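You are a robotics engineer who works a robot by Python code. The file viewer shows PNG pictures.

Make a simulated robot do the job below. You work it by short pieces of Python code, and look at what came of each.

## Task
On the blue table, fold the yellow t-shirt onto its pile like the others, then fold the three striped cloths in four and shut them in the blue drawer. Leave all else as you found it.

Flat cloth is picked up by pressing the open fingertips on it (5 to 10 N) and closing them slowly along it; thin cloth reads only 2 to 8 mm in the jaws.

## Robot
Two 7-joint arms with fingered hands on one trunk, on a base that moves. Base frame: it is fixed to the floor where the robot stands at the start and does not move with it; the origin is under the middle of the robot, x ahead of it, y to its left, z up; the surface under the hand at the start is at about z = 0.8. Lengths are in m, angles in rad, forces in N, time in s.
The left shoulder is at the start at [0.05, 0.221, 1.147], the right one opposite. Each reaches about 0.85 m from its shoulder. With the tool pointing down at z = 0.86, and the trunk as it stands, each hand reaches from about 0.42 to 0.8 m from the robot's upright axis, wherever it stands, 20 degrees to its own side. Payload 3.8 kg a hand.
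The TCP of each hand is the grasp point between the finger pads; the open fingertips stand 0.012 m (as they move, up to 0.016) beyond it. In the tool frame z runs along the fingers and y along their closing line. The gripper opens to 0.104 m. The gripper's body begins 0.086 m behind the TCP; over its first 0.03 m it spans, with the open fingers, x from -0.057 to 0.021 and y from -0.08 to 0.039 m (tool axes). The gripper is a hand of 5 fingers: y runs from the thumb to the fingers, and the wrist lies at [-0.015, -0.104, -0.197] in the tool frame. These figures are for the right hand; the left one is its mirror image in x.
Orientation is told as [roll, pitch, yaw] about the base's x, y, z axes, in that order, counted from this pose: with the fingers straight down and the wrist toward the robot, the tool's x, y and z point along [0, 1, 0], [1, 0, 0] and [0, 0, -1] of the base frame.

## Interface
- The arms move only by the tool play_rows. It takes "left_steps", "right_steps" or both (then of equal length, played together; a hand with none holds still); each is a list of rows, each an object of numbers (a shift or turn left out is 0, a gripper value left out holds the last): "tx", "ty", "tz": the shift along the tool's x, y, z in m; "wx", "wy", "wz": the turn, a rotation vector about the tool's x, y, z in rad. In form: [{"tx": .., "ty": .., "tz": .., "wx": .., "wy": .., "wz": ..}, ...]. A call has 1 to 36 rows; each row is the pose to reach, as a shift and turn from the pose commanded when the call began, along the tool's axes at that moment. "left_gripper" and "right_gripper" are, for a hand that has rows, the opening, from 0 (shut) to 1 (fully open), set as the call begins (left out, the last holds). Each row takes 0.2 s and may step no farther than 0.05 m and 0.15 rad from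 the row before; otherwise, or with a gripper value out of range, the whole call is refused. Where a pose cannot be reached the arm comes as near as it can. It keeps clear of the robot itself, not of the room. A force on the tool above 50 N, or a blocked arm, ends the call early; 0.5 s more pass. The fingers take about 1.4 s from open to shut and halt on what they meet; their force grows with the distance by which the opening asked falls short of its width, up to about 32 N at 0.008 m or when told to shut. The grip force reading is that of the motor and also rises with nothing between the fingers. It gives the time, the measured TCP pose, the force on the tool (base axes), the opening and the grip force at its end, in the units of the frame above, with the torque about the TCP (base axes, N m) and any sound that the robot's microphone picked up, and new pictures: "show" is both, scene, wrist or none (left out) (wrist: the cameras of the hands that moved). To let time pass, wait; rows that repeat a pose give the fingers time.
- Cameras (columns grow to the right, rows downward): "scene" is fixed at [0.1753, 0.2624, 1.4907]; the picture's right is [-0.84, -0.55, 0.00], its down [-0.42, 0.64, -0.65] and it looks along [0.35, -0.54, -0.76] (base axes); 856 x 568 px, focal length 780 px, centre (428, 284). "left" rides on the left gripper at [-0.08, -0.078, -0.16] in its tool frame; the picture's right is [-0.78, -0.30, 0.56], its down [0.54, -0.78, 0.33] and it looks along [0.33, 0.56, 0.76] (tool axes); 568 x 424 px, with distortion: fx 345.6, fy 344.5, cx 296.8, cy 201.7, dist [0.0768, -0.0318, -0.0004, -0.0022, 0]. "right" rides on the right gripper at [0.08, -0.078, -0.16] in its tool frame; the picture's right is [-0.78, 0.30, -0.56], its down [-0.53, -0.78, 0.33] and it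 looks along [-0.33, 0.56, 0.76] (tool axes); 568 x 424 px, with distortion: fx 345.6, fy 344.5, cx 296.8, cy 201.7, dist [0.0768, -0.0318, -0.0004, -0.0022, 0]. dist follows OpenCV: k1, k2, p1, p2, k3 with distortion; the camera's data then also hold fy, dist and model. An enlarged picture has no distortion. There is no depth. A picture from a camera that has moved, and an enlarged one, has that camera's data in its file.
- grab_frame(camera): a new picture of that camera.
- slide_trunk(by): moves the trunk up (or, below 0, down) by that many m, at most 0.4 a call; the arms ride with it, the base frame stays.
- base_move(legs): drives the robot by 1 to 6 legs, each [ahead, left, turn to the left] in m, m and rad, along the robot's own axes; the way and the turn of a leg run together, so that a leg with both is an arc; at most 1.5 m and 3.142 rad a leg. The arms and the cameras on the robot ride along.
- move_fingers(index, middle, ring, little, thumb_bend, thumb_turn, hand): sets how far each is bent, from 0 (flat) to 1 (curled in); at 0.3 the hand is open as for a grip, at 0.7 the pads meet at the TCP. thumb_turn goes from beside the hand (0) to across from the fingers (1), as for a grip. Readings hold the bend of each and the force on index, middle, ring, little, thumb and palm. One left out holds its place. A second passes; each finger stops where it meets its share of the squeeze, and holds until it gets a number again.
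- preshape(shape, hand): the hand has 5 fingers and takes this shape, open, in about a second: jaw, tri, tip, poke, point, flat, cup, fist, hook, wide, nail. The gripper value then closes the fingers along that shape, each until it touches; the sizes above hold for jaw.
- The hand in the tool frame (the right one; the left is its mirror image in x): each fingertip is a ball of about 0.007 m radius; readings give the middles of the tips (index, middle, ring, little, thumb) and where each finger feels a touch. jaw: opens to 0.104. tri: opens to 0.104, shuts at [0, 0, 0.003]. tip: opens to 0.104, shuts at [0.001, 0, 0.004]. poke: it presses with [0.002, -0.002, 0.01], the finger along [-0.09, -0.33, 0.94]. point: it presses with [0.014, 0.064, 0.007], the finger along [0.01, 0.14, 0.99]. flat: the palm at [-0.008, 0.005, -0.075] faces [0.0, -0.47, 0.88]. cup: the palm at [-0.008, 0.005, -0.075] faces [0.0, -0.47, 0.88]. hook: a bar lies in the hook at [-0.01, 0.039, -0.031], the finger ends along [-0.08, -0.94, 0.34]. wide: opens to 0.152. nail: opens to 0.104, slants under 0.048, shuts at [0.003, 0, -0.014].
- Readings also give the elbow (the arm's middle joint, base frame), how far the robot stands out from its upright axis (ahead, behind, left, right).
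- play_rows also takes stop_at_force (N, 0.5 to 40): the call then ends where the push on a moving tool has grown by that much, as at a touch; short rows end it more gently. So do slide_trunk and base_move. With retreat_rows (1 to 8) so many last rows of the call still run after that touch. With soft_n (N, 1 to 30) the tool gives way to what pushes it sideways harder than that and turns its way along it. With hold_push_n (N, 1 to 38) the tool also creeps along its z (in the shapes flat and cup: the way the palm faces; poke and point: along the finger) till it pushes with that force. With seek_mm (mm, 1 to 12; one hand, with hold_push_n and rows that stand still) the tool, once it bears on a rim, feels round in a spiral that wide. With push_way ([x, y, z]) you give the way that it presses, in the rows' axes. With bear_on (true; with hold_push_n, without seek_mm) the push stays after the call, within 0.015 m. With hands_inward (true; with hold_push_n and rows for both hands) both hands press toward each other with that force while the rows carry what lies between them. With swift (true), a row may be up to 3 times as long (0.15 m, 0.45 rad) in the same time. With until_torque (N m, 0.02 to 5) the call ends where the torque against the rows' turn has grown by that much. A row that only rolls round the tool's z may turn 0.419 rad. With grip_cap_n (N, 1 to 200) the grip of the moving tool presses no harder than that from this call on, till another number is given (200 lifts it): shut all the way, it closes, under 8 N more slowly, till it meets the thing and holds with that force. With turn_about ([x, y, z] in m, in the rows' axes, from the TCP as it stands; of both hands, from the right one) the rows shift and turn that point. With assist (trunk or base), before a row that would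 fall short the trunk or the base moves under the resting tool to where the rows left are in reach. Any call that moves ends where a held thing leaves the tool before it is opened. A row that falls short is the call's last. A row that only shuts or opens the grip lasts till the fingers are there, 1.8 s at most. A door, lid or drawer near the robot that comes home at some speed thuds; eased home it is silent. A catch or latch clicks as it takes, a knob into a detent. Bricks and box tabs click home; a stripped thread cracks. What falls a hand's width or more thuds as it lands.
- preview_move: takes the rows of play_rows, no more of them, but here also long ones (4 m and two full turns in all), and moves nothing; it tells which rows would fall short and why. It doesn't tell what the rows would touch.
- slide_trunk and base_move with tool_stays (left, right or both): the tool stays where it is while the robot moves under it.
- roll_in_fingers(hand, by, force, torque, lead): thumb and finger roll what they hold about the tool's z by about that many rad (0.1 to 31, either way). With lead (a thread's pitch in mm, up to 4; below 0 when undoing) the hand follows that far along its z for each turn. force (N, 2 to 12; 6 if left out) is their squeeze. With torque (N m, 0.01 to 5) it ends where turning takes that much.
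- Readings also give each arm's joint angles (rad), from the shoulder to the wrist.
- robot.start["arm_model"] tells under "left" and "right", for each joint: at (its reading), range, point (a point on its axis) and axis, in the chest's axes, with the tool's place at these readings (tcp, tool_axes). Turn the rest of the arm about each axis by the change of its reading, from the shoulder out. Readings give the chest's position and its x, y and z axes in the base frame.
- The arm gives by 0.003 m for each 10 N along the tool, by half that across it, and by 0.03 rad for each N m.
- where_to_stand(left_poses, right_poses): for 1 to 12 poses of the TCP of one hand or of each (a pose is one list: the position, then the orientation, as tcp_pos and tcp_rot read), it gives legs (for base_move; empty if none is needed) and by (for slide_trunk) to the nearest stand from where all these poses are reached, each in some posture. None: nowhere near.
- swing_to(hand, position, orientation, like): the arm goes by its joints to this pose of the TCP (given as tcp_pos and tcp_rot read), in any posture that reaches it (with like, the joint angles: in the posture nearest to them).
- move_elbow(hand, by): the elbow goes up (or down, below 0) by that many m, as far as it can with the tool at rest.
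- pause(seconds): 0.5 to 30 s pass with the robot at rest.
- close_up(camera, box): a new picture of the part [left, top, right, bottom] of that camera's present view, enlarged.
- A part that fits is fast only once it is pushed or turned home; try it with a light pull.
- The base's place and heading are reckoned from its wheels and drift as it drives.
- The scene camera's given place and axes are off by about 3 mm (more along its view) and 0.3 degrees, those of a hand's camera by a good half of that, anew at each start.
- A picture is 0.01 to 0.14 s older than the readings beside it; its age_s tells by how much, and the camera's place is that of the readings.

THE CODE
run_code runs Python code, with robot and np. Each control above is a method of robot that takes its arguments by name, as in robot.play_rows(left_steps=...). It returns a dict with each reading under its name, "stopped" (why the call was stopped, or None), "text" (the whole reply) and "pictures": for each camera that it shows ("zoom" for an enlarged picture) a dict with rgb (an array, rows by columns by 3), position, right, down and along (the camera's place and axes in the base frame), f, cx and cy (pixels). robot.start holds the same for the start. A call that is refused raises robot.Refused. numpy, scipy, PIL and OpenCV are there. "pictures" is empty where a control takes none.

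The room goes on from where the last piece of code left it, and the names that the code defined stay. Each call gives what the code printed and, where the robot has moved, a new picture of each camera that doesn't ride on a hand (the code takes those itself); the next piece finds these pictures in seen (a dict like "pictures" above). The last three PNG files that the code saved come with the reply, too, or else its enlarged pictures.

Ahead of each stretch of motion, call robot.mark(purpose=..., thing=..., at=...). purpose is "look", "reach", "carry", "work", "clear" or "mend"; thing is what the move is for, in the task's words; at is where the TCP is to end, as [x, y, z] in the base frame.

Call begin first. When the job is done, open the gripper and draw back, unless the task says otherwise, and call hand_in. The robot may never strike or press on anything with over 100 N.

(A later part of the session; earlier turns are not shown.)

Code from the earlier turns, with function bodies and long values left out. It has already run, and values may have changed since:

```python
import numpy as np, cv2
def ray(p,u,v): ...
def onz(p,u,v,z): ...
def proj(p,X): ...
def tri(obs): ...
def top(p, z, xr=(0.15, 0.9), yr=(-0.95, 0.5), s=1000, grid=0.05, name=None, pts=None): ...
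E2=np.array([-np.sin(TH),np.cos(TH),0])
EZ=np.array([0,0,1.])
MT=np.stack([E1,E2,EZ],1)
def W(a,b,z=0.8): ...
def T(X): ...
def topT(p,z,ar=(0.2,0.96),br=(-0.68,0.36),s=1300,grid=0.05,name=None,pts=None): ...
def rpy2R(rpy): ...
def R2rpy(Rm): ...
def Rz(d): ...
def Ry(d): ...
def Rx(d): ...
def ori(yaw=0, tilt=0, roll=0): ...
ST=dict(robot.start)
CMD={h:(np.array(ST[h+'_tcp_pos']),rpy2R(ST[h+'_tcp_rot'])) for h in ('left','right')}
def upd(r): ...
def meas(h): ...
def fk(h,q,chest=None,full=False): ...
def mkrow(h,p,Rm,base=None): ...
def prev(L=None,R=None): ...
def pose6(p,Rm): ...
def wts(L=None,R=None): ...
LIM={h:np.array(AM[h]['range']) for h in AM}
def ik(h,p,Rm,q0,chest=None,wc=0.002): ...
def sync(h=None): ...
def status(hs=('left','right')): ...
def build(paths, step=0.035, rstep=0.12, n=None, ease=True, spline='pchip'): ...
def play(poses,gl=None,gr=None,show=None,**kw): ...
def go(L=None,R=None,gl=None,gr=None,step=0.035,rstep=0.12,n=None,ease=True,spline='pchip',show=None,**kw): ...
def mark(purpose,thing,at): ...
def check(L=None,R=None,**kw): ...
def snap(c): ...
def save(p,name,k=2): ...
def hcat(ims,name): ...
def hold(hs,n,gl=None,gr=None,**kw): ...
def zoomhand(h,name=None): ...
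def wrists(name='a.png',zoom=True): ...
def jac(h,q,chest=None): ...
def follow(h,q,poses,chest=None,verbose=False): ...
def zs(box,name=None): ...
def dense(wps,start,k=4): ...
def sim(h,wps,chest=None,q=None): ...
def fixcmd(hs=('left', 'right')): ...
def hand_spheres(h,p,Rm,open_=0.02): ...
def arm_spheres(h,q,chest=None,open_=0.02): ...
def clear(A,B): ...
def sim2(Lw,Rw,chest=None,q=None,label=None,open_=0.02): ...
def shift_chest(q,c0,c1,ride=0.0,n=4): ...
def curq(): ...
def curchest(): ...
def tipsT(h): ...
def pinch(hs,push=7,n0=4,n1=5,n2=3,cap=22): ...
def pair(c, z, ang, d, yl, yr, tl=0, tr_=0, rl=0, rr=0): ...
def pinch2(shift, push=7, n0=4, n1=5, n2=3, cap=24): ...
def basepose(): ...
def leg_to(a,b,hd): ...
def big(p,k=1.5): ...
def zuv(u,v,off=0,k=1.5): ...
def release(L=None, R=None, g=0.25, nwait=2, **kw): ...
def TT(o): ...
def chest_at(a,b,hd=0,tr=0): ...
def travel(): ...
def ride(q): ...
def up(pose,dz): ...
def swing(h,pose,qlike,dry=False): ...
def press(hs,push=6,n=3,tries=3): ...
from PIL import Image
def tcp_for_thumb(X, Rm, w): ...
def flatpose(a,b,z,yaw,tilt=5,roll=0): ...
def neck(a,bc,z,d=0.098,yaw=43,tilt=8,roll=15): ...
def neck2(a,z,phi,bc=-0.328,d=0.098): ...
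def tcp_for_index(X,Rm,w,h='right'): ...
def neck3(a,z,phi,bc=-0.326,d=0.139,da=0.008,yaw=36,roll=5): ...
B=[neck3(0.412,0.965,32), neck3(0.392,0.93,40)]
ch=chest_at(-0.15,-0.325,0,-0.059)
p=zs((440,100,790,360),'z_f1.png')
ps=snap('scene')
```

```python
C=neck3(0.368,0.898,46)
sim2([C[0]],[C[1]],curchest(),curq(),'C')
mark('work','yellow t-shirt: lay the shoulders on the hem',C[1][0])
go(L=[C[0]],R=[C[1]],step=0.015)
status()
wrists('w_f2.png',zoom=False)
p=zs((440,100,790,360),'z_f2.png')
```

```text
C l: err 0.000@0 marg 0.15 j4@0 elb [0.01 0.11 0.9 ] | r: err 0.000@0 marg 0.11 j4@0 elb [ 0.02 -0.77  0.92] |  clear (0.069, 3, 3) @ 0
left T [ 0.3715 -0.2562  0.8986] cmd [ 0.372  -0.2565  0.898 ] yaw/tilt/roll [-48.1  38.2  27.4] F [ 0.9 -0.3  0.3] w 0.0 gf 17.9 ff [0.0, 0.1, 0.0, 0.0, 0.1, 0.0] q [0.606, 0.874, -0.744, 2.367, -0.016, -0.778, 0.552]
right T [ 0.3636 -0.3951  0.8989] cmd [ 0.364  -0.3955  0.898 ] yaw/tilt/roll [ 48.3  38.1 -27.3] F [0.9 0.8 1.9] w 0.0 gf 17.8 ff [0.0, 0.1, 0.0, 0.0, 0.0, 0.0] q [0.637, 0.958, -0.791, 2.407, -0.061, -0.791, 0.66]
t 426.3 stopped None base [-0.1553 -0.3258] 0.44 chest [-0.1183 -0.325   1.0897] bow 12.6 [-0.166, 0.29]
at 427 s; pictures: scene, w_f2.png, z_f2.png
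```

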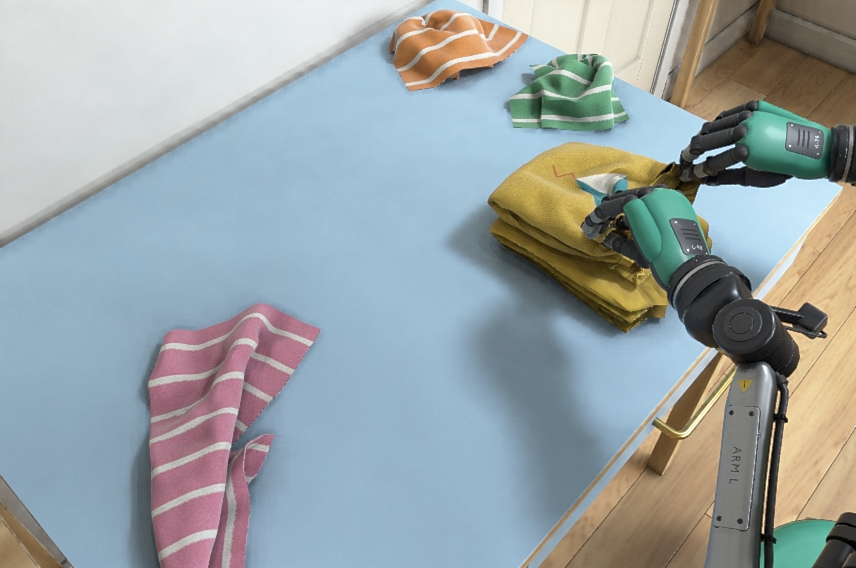

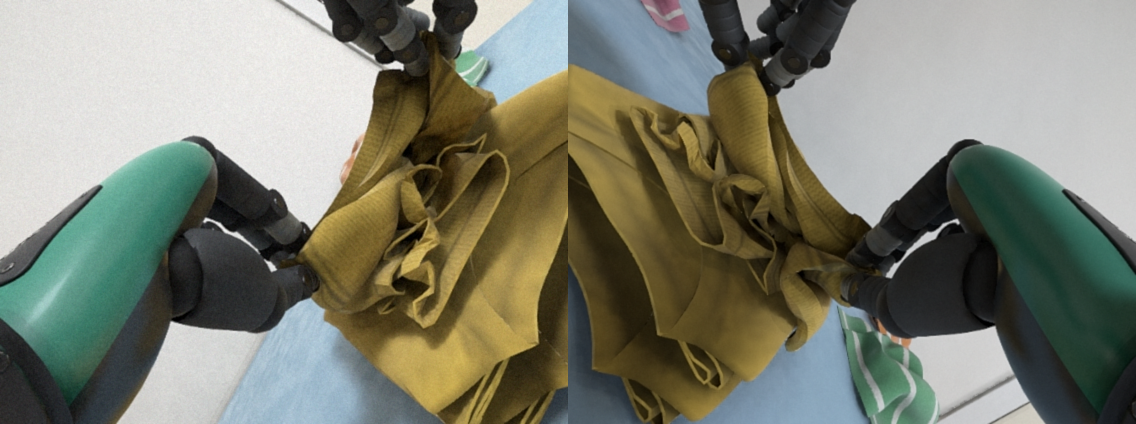

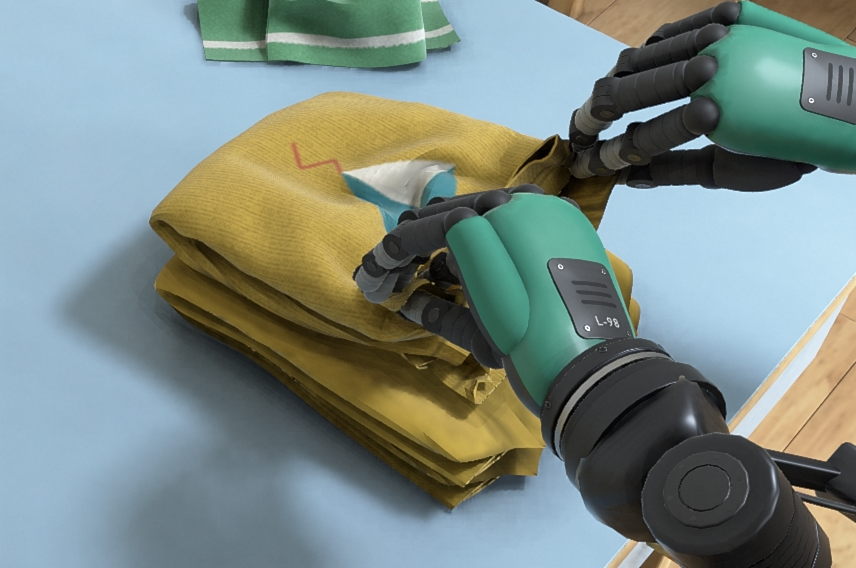

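```python
status()
C2=neck3(0.349,0.888,48)
def back(pose,d,dz=0,out=0):
    return (pose[0]-pose[1][:,2]*d+EZ*dz+E2*out,pose[1])
for d,dz,o in [(0.03,0.0,0.0),(0.03,0.02,0.02),(0.02,0.03,0.03)]:
    Lw=[C2[0],back(C2[0],d,dz,o),back(C2[0],d,dz+0.06,o+0.04)]; Rw=[C2[1],back(C2[1],d,dz,-o),back(C2[1],d,dz+0.06,-o-0.04)]
    sim2(Lw,Rw,curchest(),curq(),str((d,dz,o)))
    print([T(x[0]).round(3).tolist() for x in Rw])
```

```text
left T [ 0.3715 -0.2562  0.8986] cmd [ 0.372  -0.2565  0.898 ] yaw/tilt/roll [-48.1  38.2  27.4] F [ 0.9 -0.3  0.3] w 0.0 gf 17.9 ff [0.0, 0.1, 0.0, 0.0, 0.1, 0.0] q [0.606, 0.874, -0.744, 2.367, -0.016, -0.778, 0.552]
right T [ 0.3636 -0.3951  0.8989] cmd [ 0.364  -0.3955  0.898 ] yaw/tilt/roll [ 48.3  38.1 -27.3] F [0.9 0.8 1.9] w 0.0 gf 17.8 ff [0.0, 0.1, 0.0, 0.0, 0.0, 0.0] q [0.637, 0.958, -0.791, 2.407, -0.061, -0.791, 0.66]
t 426.3 stopped None base [-0.1553 -0.3258] 0.44 chest [-0.1183 -0.325   1.0897] bow 12.6 [-0.166, 0.29]
(0.03, 0.0, 0.0) l: err 0.024@2 marg 0.00 j4@1 elb [-0.01  0.11  0.89] | r: err 0.053@2 marg 0.06 j4@0 elb [-0.   -0.78  0.91] |  clear (0.069, 3, 3) @ 0
[[0.345, -0.396, 0.888], [0.323, -0.399, 0.908], [0.323, -0.439, 0.968]]
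(0.03, 0.02, 0.02) l: err 0.055@2 marg 0.10 j4@0 elb [-0.01  0.11  0.89] | r: err 0.056@2 marg 0.06 j4@0 elb [-0.   -0.78  0.91] |  clear (0.069, 3, 3) @ 0
[[0.345, -0.396, 0.888], [0.323, -0.419, 0.928], [0.323, -0.459, 0.988]]
(0.02, 0.03, 0.03) l: err 0.048@2 marg 0.10 j4@0 elb [-0.01  0.11  0.89] | r: err 0.048@2 marg 0.06 j4@0 elb [-0.   -0.78  0.91] |  clear (0.069, 3, 3) @ 0
[[0.345, -0.396, 0.888], [0.33, -0.428, 0.931], [0.33, -0.468, 0.991]]
at 427 s; pictures: none, as the robot has not moved
```

```python
C2=neck3(0.350,0.888,46)
for O1,O2 in [(neck3(0.332,0.905,36,d=0.18),neck3(0.34,0.97,15,d=0.24)),(neck3(0.332,0.905,32,d=0.18),neck3(0.345,0.97,10,d=0.24)),(neck3(0.33,0.90,36,d=0.20),neck3(0.35,0.96,12,d=0.28))]:
    sim2([C2[0],O1[0],O2[0]],[C2[1],O1[1],O2[1]],curchest(),curq(),'')
```

```text
l: err 0.000@2 marg 0.03 j4@1 elb [-0.    0.11  0.9 ] | r: err 0.022@1 marg 0.07 j4@0 elb [ 0.   -0.78  0.92] |  clear (0.069, 3, 3) @ 0
 l: err 0.000@2 marg 0.05 j4@1 elb [-0.    0.11  0.9 ] | r: err 0.000@2 marg 0.00 j4@1 elb [ 0.   -0.78  0.92] |  clear (0.069, 3, 3) @ 0
 l: err 0.000@1 marg 0.02 j4@1 elb [-0.    0.11  0.9 ] | r: err 0.024@1 marg 0.07 j4@0 elb [ 0.   -0.78  0.92] |  clear (0.069, 3, 3) @ 0
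at 427 s; pictures: none, as the robot has not moved
```

```python
O1,O2=neck3(0.337,0.903,30,d=0.185),neck3(0.345,0.975,5,d=0.27)
sim2([C2[0],O1[0],O2[0]],[C2[1],O1[1],O2[1]],curchest(),curq(),'')
mark('work','yellow t-shirt: lay the shoulders on the hem',C2[1][0])
go(L=[C2[0]],R=[C2[1]],step=0.012)
status()
p=zs((440,100,790,360),'z_f3.png')
```

```text
l: err 0.000@1 marg 0.07 j4@1 elb [-0.    0.11  0.9 ] | r: err 0.000@2 marg 0.03 j4@1 elb [ 0.   -0.78  0.92] |  clear (0.069, 3, 3) @ 0
left T [ 0.3538 -0.2572  0.8881] cmd [ 0.354  -0.2565  0.888 ] yaw/tilt/roll [-48.1  38.2  27.3] F [ 1.2 -0.6  0.1] w 0.0 gf 18.4 ff [0.0, 0.0, 0.0, 0.0, 0.0, 0.0] q [0.529, 0.89, -0.737, 2.41, -0.091, -0.777, 0.581]
right T [ 0.3455 -0.396   0.8881] cmd [ 0.346  -0.3955  0.888 ] yaw/tilt/roll [ 48.3  38.1 -27.3] F [1.  0.6 1.9] w 0.0 gf 17.8 ff [0.0, 0.0, 0.0, 0.1, 0.1, 0.0] q [0.576, 0.991, -0.799, 2.45, -0.145, -0.791, 0.712]
t 428.4 stopped None base [-0.1553 -0.3258] 0.44 chest [-0.1184 -0.3251  1.0896] bow 12.6 [-0.166, 0.29]
at 429 s; pictures: scene, z_f3.png
```

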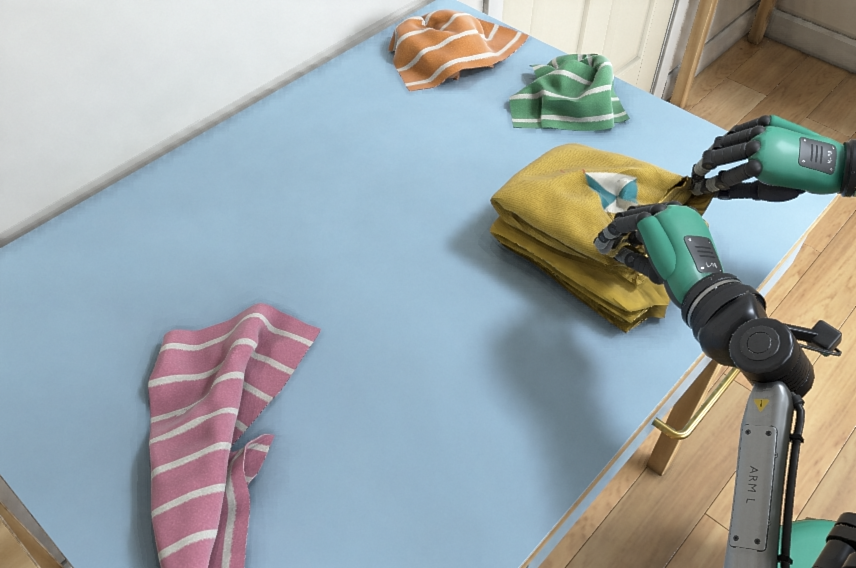

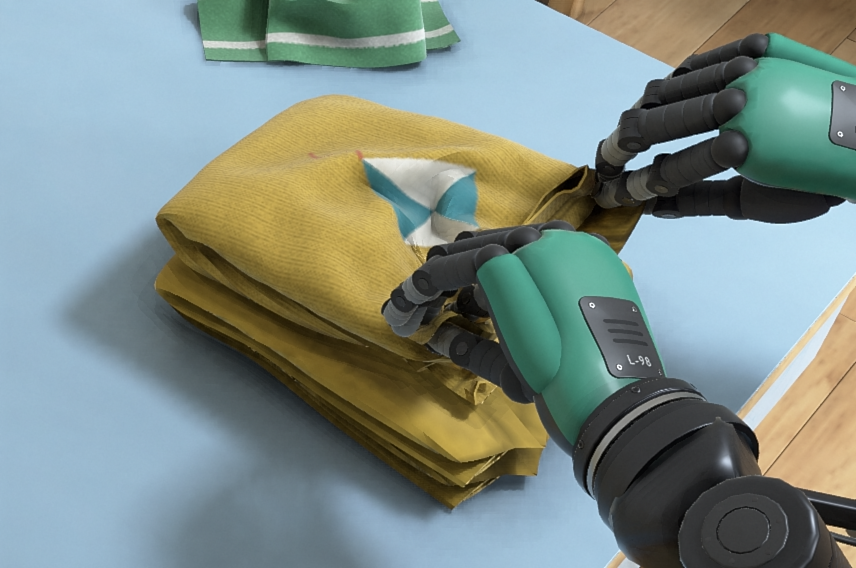

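```python
mark('clear','yellow t-shirt',O2[1][0])
C3=neck3(0.348,0.882,44)
release(L=[C3[0],O1[0],O2[0]],R=[C3[1],O1[1],O2[1]],g=0.3,nwait=3,step=0.025)
status()
wrists('w_f4.png',zoom=False)
p=zs((440,100,790,360),'z_f4.png')
```

```text
left T [ 0.3482 -0.1916  0.9759] cmd [ 0.349 -0.191  0.975] yaw/tilt/roll [-36.3   7.   -2. ] F [0.7 0.1 0.4] w 0.0327 gf 0.1 ff [0.0, 0.0, 0.0, 0.0, 0.1, 0.0] q [1.161, 0.937, -0.606, 2.15, 1.248, -1.382, 0.337]
right T [ 0.3408 -0.4607  0.9754] cmd [ 0.341 -0.461  0.975] yaw/tilt/roll [36.1  7.1  2. ] F [-0.8 -0.5  0.3] w 0.0319 gf 0.1 ff [0.1, 0.1, 0.0, 0.0, 0.0, 0.0] q [1.18, 1.033, -0.639, 2.196, 1.293, -1.323, 0.367]
t 431.5 stopped None base [-0.1554 -0.3258] 0.44 chest [-0.1183 -0.3251  1.0893] bow 12.7 [-0.166, 0.29]
at 431 s; pictures: scene, w_f4.png, z_f4.png
```

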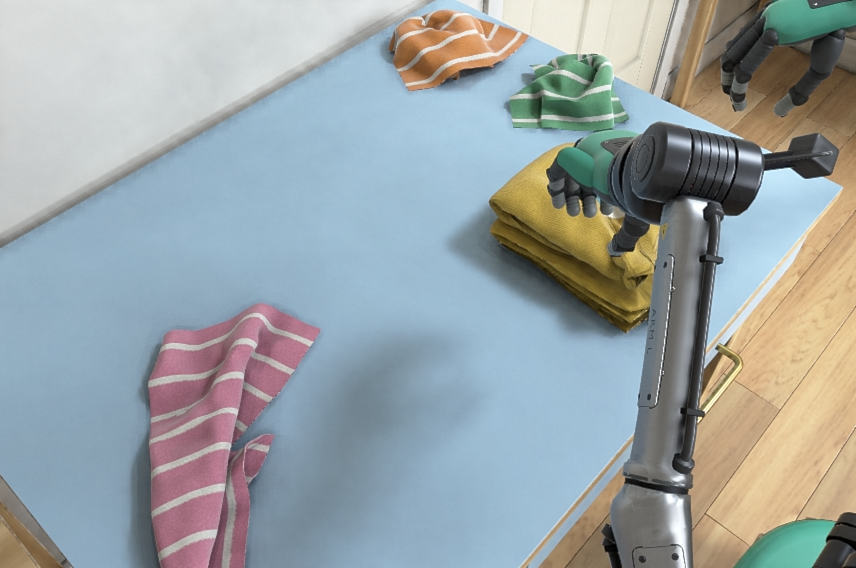

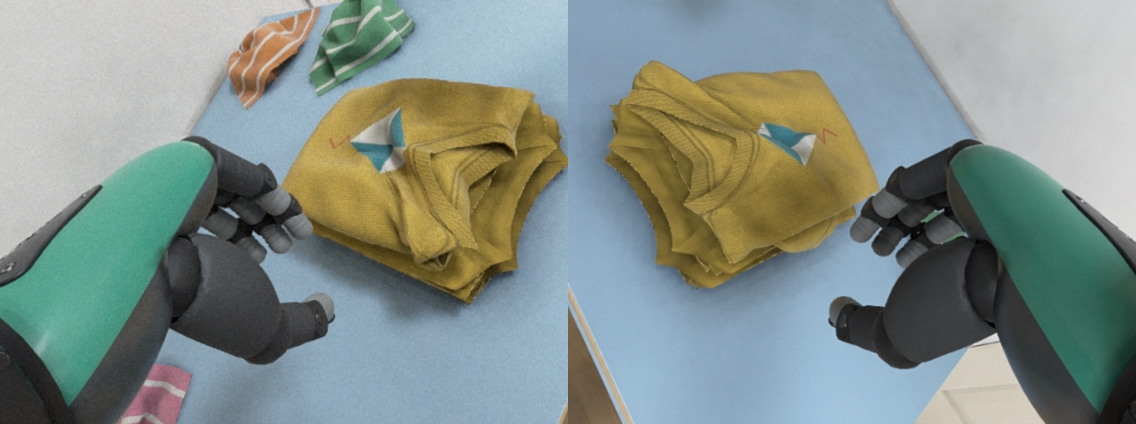

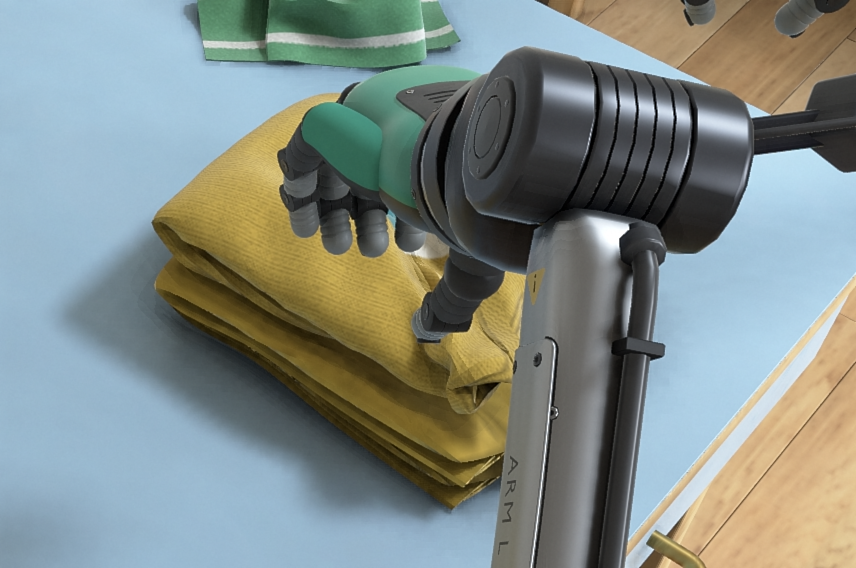

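```python
zl=robot.close_up(camera='left',box=[260,60,568,320])['pictures']['zoom']
zr=robot.close_up(camera='right',box=[20,40,330,300])['pictures']['zoom']
Image.fromarray(zl['rgb']).save('zl_f5.png'); Image.fromarray(zr['rgb']).save('zr_f5.png')
hcat([topT(zl,0.87,(0.25,0.6),(-0.5,-0.15),1600),topT(zr,0.87,(0.25,0.6),(-0.5,-0.15),1600)],'t_f5.png')
print(zl['rgb'].shape)
```

```text
(421, 568, 3)
at 431 s; pictures: zl_f5.png, zr_f5.png, t_f5.png
```

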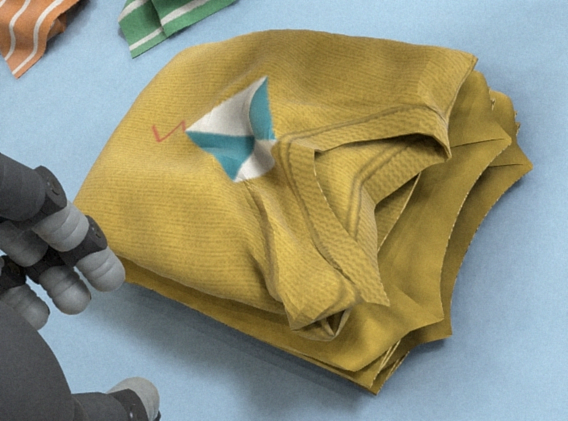

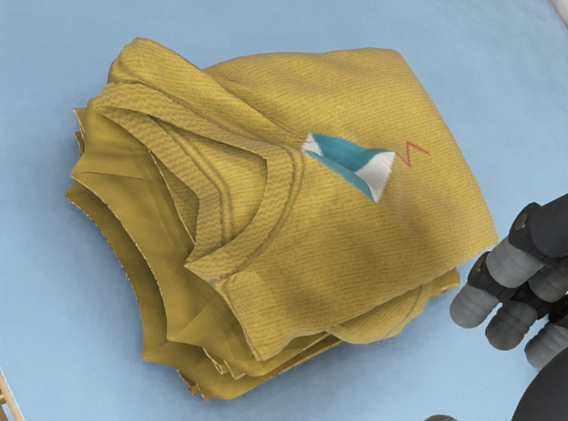

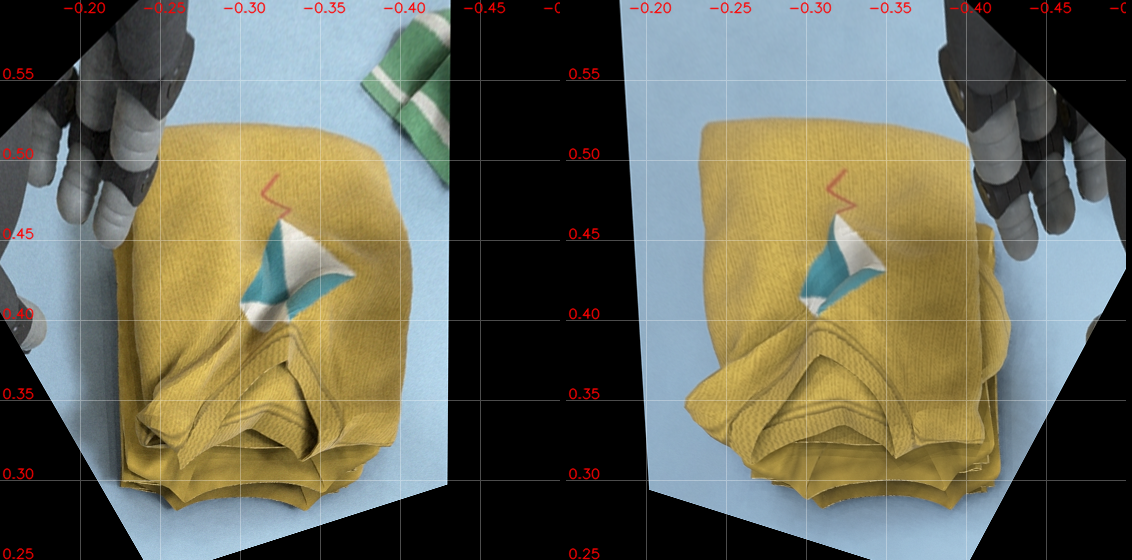

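```python
for nm,a,b in [('tip',(187,131),(394,152)),('pr',(266,77),(376,203)),('pl',(232,180),(311,133)),('collarV',(315,151),(266,160)),('rsh',(477,58),(261,360)),('rcol',(450,157),(185,266)),('lcol',(388,305),(88,101))]:
    print(nm,TT([(zl,*a),(zr,*b)]))
pp=zs((100,280,380,568),'z_pink.png')
ps=snap('scene')
topT(pp,0.805,(0.3,0.75),(-0.1,0.35),1800,name='t_pink.png')
```

```text
tip (array([ 0.4577, -0.3226,  0.8764]), array([0.0014, 0.0014]))
pr (array([ 0.4136, -0.3586,  0.8895]), array([0.0008, 0.0008]))
pl (array([ 0.4099, -0.299 ,  0.8744]), array([0.0008, 0.0008]))
collarV (array([ 0.3653, -0.3198,  0.8882]), array([0.0013, 0.0013]))
rsh (array([ 0.3296, -0.4079,  0.8535]), array([0.0018, 0.0018]))
rcol (array([ 0.3191, -0.3494,  0.8523]), array([0.0011, 0.0011]))
lcol (array([ 0.3077, -0.2629,  0.8707]), array([0.0006, 0.0006]))
at 431 s; pictures: z_pink.png, t_pink.png
```

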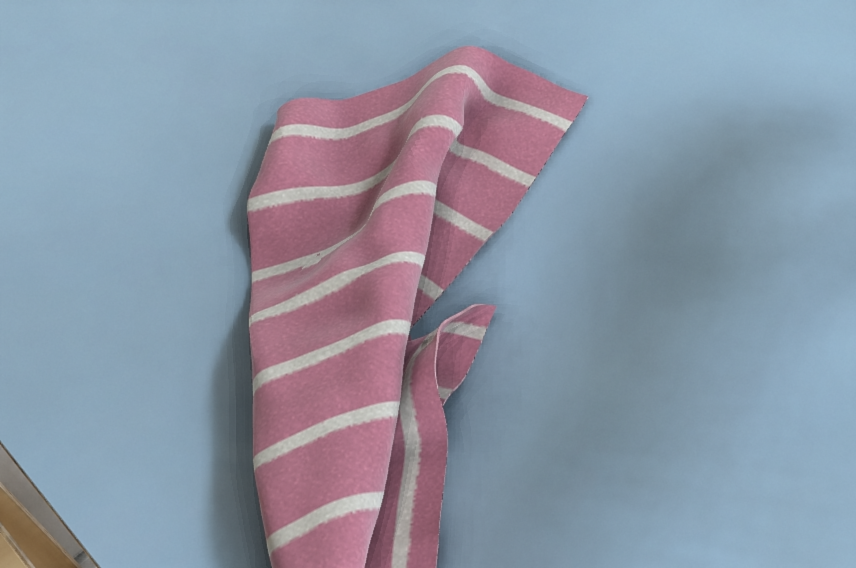

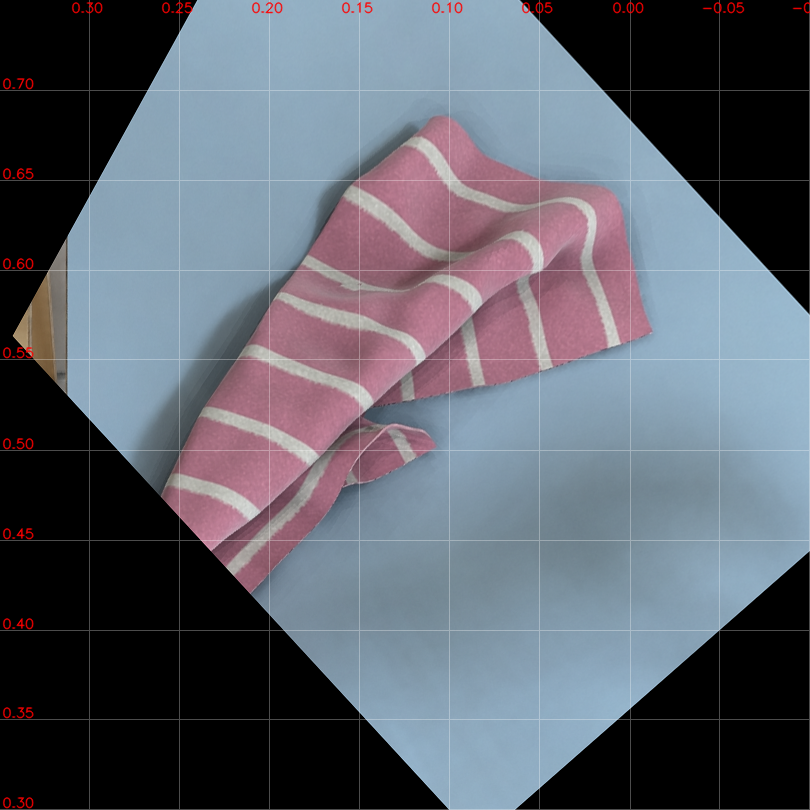

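```python
print(LIM['left'].round(2).tolist(), LIM['right'].round(2).tolist())
def edge2(a,z,phi,bc,d=0.225,yaw=40,fr=0,roll=0,tilt=4):
    # both hands on one edge; fr: turn of the cloth's frame
    F=MT@Rz(fr)@MT.T; Q=F@MT@Ry(-phi)@MT.T; c=W(a,bc,z); e=F@E2
    return (c+e*d/2,Q@ori(-yaw,tilt,-roll)),(c-e*d/2,Q@ori(yaw,tilt,roll))
for ba,bb,tr in [(-0.12,0.10,-0.059),(-0.10,0.10,-0.059),(-0.10,0.10,-0.02)]:
    ch=chest_at(ba,bb,0,tr)
    GL=(W(0.495,0.125,0.812),ori(-80,4)); GR=(W(0.575,0.003,0.812),ori(59,4))
    S=[(up(GL,0.07),up(GR,0.07)),(GL,GR),edge2(0.48,0.95,0,0.09,0.18,55),edge2(0.36,1.085,15,0.14),edge2(0.42,1.0,5,0.14),edge2(0.53,0.90,0,0.14),edge2(0.46,0.90,15,0.14),edge2(0.37,0.825,30,0.14)]
    q=curq()
    sim2([s[0] for s in S],[s[1] for s in S],ch,q,str((ba,bb,tr)))
```

```text
[[-1.15, 2.97], [-0.4, 2.57], [-2.57, 2.57], [0.03, 2.51], [-2.86, 2.86], [-2.01, 2.01], [-3.0, 3.0]] [[-1.15, 2.97], [-0.4, 2.57], [-2.57, 2.57], [0.03, 2.51], [-2.86, 2.86], [-2.01, 2.01], [-3.0, 3.0]]
(-0.12, 0.1, -0.059) l: err 0.000@7 marg 0.13 j4@7 elb [0.2  0.4  0.95] | r: err 0.000@0 marg 0.15 j4@7 elb [ 0.06 -0.35  0.93] |  clear (0.051, 4, 3) @ 0
(-0.1, 0.1, -0.059) l: err 0.000@7 marg 0.07 j4@7 elb [0.21 0.42 0.95] | r: err 0.000@6 marg 0.09 j4@7 elb [ 0.07 -0.36  0.94] |  clear (0.051, 4, 3) @ 0
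(-0.1, 0.1, -0.02) l: err 0.000@7 marg 0.19 j4@3 elb [0.2  0.4  0.98] | r: err 0.000@1 marg 0.21 j4@3 elb [ 0.05 -0.35  0.96] |  clear (0.051, 4, 3) @ 0
at 431 s; pictures: none, as the robot has not moved
```

```python
GL=(W(0.495,0.125,0.812),ori(-80,4)); GR=(W(0.575,0.003,0.812),ori(59,4))
mark('reach','pink striped cloth: two corners',GR[0])
upd(robot.base_move(legs=[leg_to(-0.12,0.10,0)])); sync()
pl0,pr0=snap('left'),snap('right')
go(L=[up(GL,0.075)],R=[up(GR,0.075)],gl=0.33,gr=0.33)
status()
pl1,pr1=snap('left'),snap('right')
Image.fromarray(np.vstack([np.hstack([pl0['rgb'],pr0['rgb']]),np.hstack([pl1['rgb'],pr1['rgb']])])).save('w_p1.png')
```

```text
left T [0.4949 0.1251 0.8873] cmd [0.495 0.125 0.887] yaw/tilt/roll [-79.8   4.    0. ] F [0.6 0.6 0.8] w 0.0338 gf 0.0 ff [0.0, 0.0, 0.1, 0.0, 0.0, 0.0] q [1.361, 0.354, -0.838, 1.232, 1.454, -1.391, -0.742]
right T [0.5749 0.0019 0.8861] cmd [0.575 0.003 0.887] yaw/tilt/roll [59.1  3.9  0.3] F [-0.3  0.5  0.3] w 0.0338 gf 0.0 ff [0.0, 0.0, 0.0, 0.0, 0.0, 0.0] q [1.431, 0.389, -0.826, 1.005, 1.365, -1.271, -0.634]
t 437.1 stopped None base [-0.1182  0.0998] 0.15 chest [-0.0842  0.1     1.0893] bow 12.7 [-0.166, 0.29]
at 437 s; pictures: scene, w_p1.png
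```

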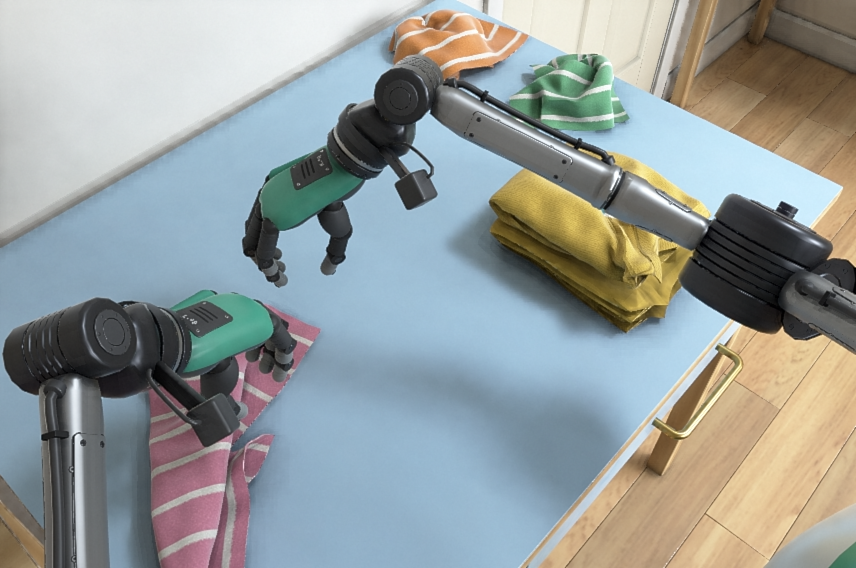

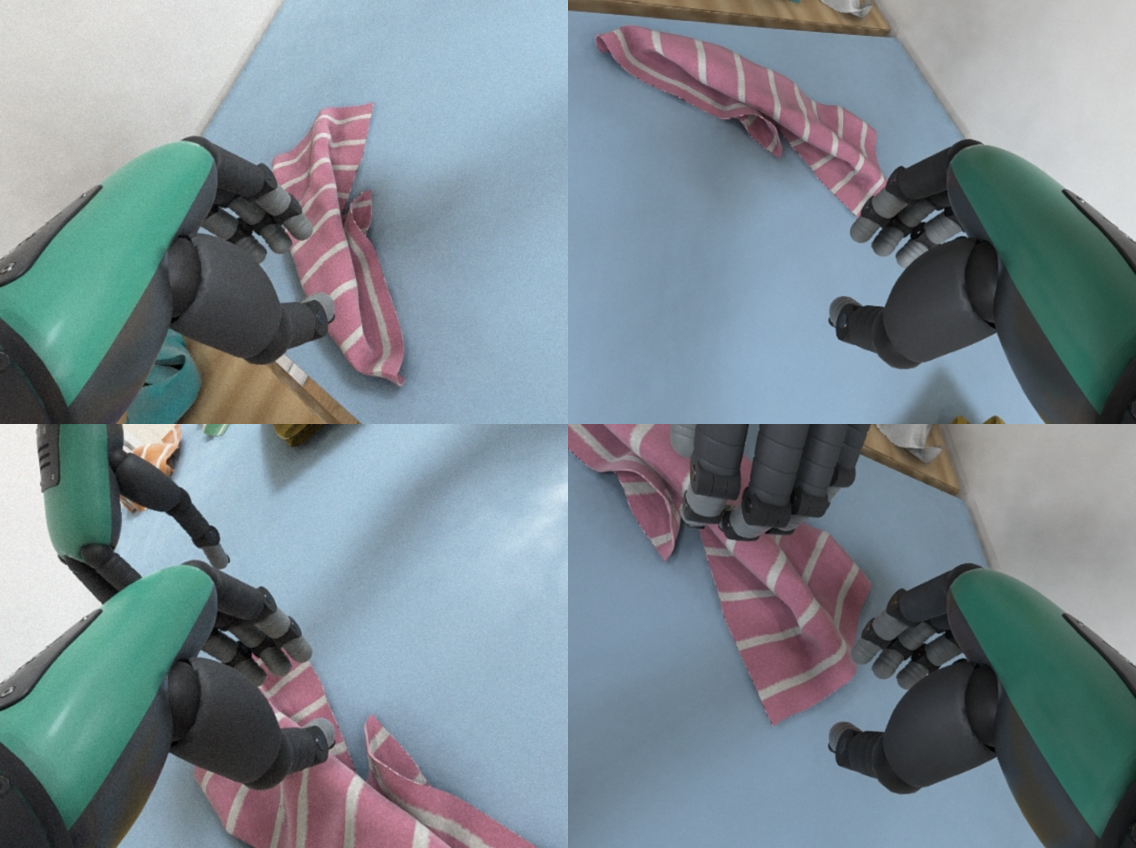

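```python
def cu(cam,box): return robot.close_up(camera=cam,box=[int(v) for v in box])['pictures']['zoom']
def look(cam,X,half=60):
    p=snap(cam); u,v=proj(p,W(*X)); H,Wd=p['rgb'].shape[:2]; hh=half*H/Wd
    u=np.clip(u,half,Wd-half); v=np.clip(v,hh,H-hh)
    return cu(cam,[u-half,v-hh,u+half,v+hh])
zcl=look('left',(0.495,0.135,0.81),70); zcr=look('right',(0.495,0.135,0.81),70); zcs=look('scene',(0.495,0.135,0.81),72); zar=look('right',(0.58,0.0,0.805),90)
Image.fromarray(np.vstack([np.hstack([zcl['rgb'][:420],zcr['rgb'][:420]]),np.hstack([zar['rgb'][:420],zcs['rgb'][74:494,144:712]])])).save('c_p1.png')
print([z['rgb'].shape for z in (zcl,zcr,zcs,zar)])
hcat([topT(pl1,0.803,(0.42,0.68),(-0.06,0.22),2000),topT(pr1,0.803,(0.42,0.68),(-0.06,0.22),2000)],'t_p1.png')
```

```text
[(421, 568, 3), (421, 568, 3), (568, 856, 3), (421, 568, 3)]
at 437 s; pictures: c_p1.png, t_p1.png
```

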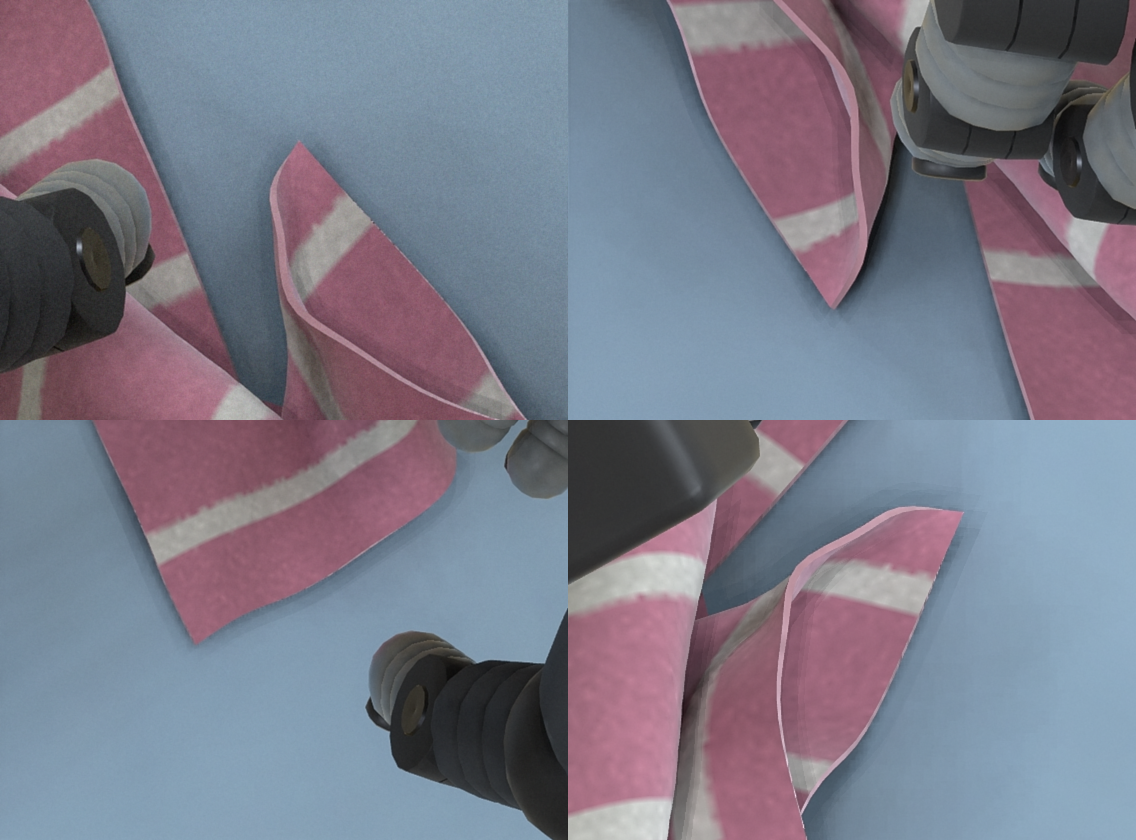

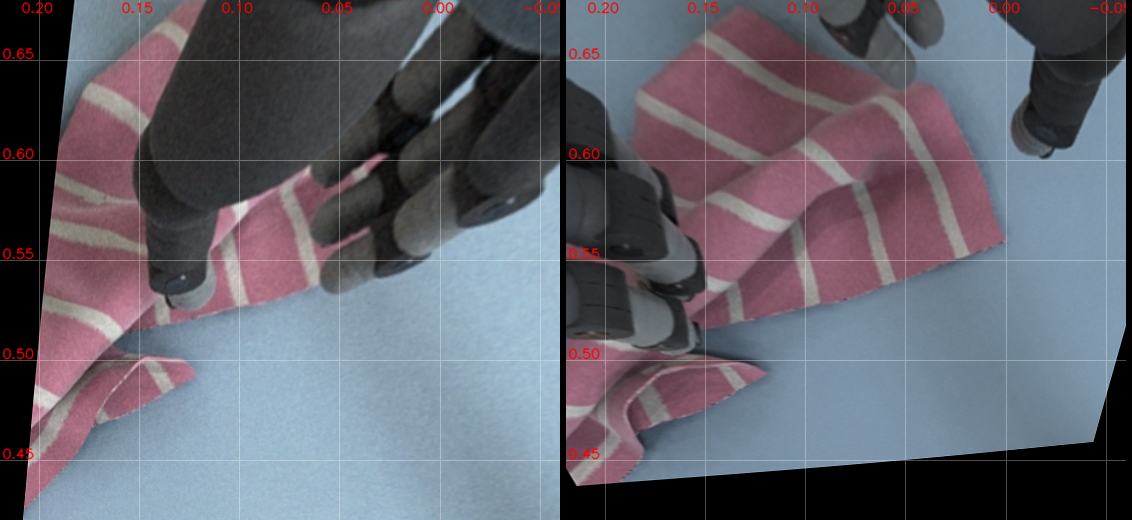

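```python
print('tip',TT([(zcl,301,141),(zcr,833-568,309)]))
print('stripe1 near edge',TT([(zcl,358,208),(zcr,783-568,238)]))
print('stripe1 rim',TT([(zcl,293,283),(zcr,856-568,208)]))
print('stripe2 near edge',TT([(zcl,505,390),(zcr,686-568,35)]))
print('A',T(onz(zar,197,644-420,0.802)), 'A edges',T(onz(zar,95,0,0.802)),T(onz(zar,430,505-420,0.804)))
print(tipsT('left').round(3).tolist())
```

```text
tip (array([0.4935, 0.1207, 0.8004]), array([0.0004, 0.0004]))
stripe1 near edge (array([0.4861, 0.1346, 0.7994]), array([0., 0.]))
stripe1 rim (array([0.4988, 0.1439, 0.8007]), array([0.0017, 0.0017]))
stripe2 near edge (array([0.469 , 0.1685, 0.8056]), array([0.0007, 0.0007]))
A [0.5605 0.0003 0.802 ] A edges [0.5409 0.0521 0.802 ] [0.6272 0.0297 0.804 ]
[[0.493, 0.1, 0.885], [0.51, 0.103, 0.885], [0.526, 0.106, 0.889], [0.542, 0.108, 0.901], [0.491, 0.149, 0.883]]
at 437 s; pictures: none, as the robot has not moved
```

```python
RL=ori(-73,4); RR=ori(64,4)
pL=tcp_for_thumb((0.4845,0.152,0.81),RL,0.027); pL[2]=0.814
pR=tcp_for_thumb((0.559,-0.003,0.81),RR,0.029); pR[2]=0.814
print(T(pL),T(pR))
mark('reach','pink striped cloth: two corners',pR)
go(L=[(pL+EZ*0.03,RL),(pL,RL)],R=[(pR+EZ*0.03,RR),(pR,RR)],gl=0.26,gr=0.28,step=0.025)
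hold(['left','right'],4,hold_push_n=7); status()
wrists('w_p2.png')
```

```text
[0.4907 0.1317 0.814 ] [0.5687 0.017  0.814 ]
left T [0.4906 0.1311 0.8128] cmd [0.4906 0.1311 0.8128] yaw/tilt/roll [-73.2   3.8   0.1] F [0.5 1.6 6.9] w 0.027 gf 0.0 ff [0.0, 0.1, 0.0, 0.1, 0.6, 0.1] q [1.206, 0.403, -0.86, 1.304, 1.354, -1.236, -0.682]
right T [0.5678 0.0162 0.8097] cmd [0.5678 0.0162 0.8097] yaw/tilt/roll [63.9  3.8  0.2] F [-0.3 -0.6  6.8] w 0.0289 gf 0.1 ff [0.1, 0.0, 0.0, 0.0, 6.6, 0.1] q [1.326, 0.333, -0.829, 0.922, 1.37, -1.192, -0.803]
t 439.8 stopped None base [-0.1182  0.0998] 0.15 chest [-0.0857  0.1002  1.0896] bow 12.6 [-0.166, 0.29]
at 440 s; pictures: scene, w_p2.png
```

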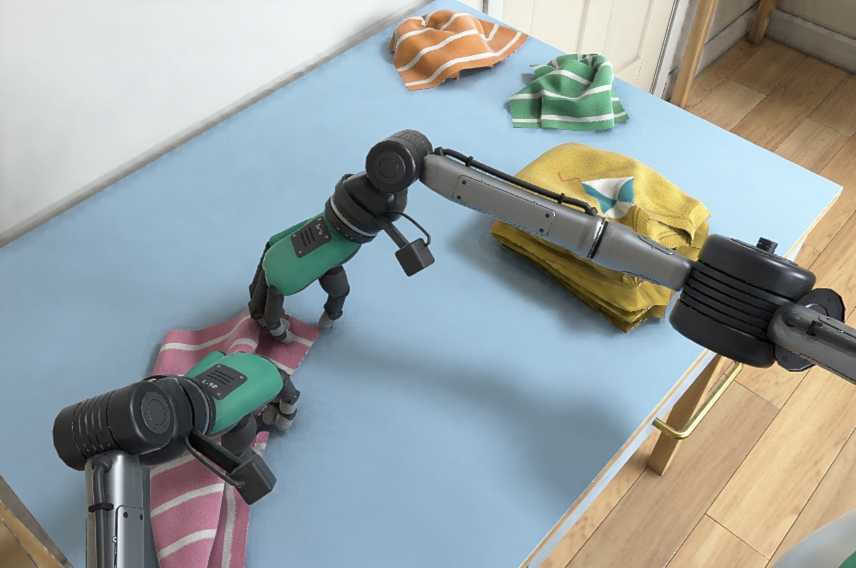

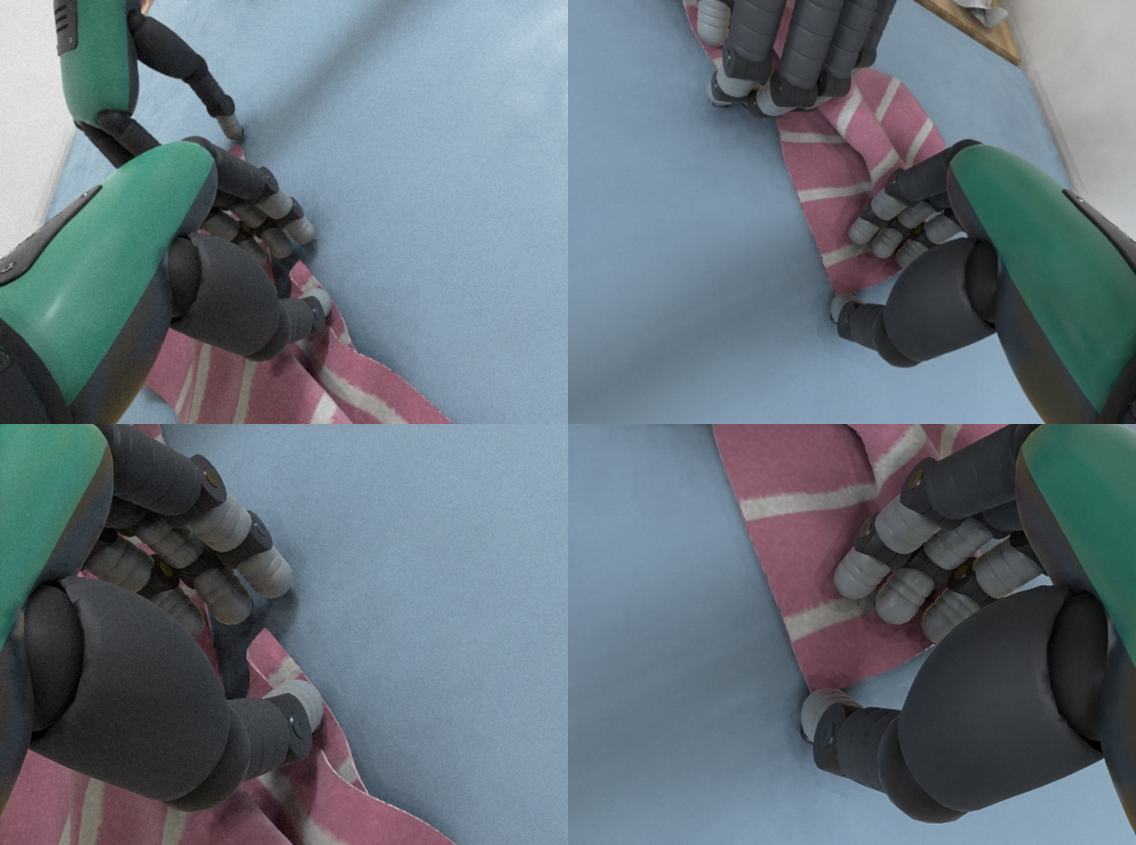

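```python
mark('reach','pink striped cloth: pinch two corners',CMD['right'][0])
go(L=[(CMD['left'][0]-EZ*0.002,ori(-73,-4))],R=[(CMD['right'][0],ori(64,1))],n=3,ease=False,hold_push_n=7); status()
pinch2({'left':0.0,'right':0.0},push=7,n0=0,cap=18)
for h in ('left','right'): print(h,np.array(ST[h+'_fingertips'])[[0,1,4]].round(4).tolist())
wrists('w_p3.png')
```

```text
left T [0.4906 0.1295 0.8125] cmd [0.4906 0.1295 0.8125] yaw/tilt/roll [-73.   -3.1   0.1] F [ 1.7 -0.5  7.9] w 0.0258 gf 0.2 ff [7.3, 0.0, 0.0, 0.1, 0.0, 0.0] q [1.274, 0.354, -0.92, 1.253, 1.293, -1.311, -0.621]
right T [0.5687 0.017  0.8091] cmd [0.5687 0.017  0.8091] yaw/tilt/roll [63.9  1.5  0. ] F [ 0.  -0.1  5.1] w 0.027 gf 0.0 ff [0.1, 0.1, 0.0, 0.0, 5.0, 0.0] q [1.353, 0.314, -0.85, 0.894, 1.346, -1.211, -0.789]
t 440.9 stopped None base [-0.1182  0.0998] 0.15 chest [-0.0853  0.1001  1.0895] bow 12.6 [-0.166, 0.29]
  widths [0.0, 0.0]
left T [0.4898 0.1306 0.8104] cmd [0.4898 0.1306 0.8104] yaw/tilt/roll [-73.   -3.7   0. ] F [ 0.3 -0.1  4.4] w 0.0 gf 17.9 ff [0.1, 0.1, 0.0, 0.0, 0.0, 0.0] q [1.276, 0.353, -0.923, 1.246, 1.292, -1.318, -0.623]
right T [0.5683 0.0171 0.8076] cmd [0.5683 0.0171 0.8076] yaw/tilt/roll [63.9  1.5 -0.2] F [0.  0.5 5.6] w 0.0 gf 18.2 ff [0.0, 0.1, 0.1, 0.1, 0.0, 0.0] q [1.349, 0.314, -0.85, 0.895, 1.344, -1.21, -0.789]
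t 444.3 stopped None base [-0.1183  0.0998] 0.15 chest [-0.0853  0.1001  1.0895] bow 12.6 [-0.166, 0.29]
left [[-0.0101, -0.0013, 0.0031], [0.0104, -0.0009, 0.0034], [-0.0004, 0.0018, 0.002]]
right [[0.0105, -0.0026, 0.0021], [-0.0112, -0.0007, 0.0028], [-0.0008, 0.001, 0.0009]]
at 445 s; pictures: scene, w_p3.png
```

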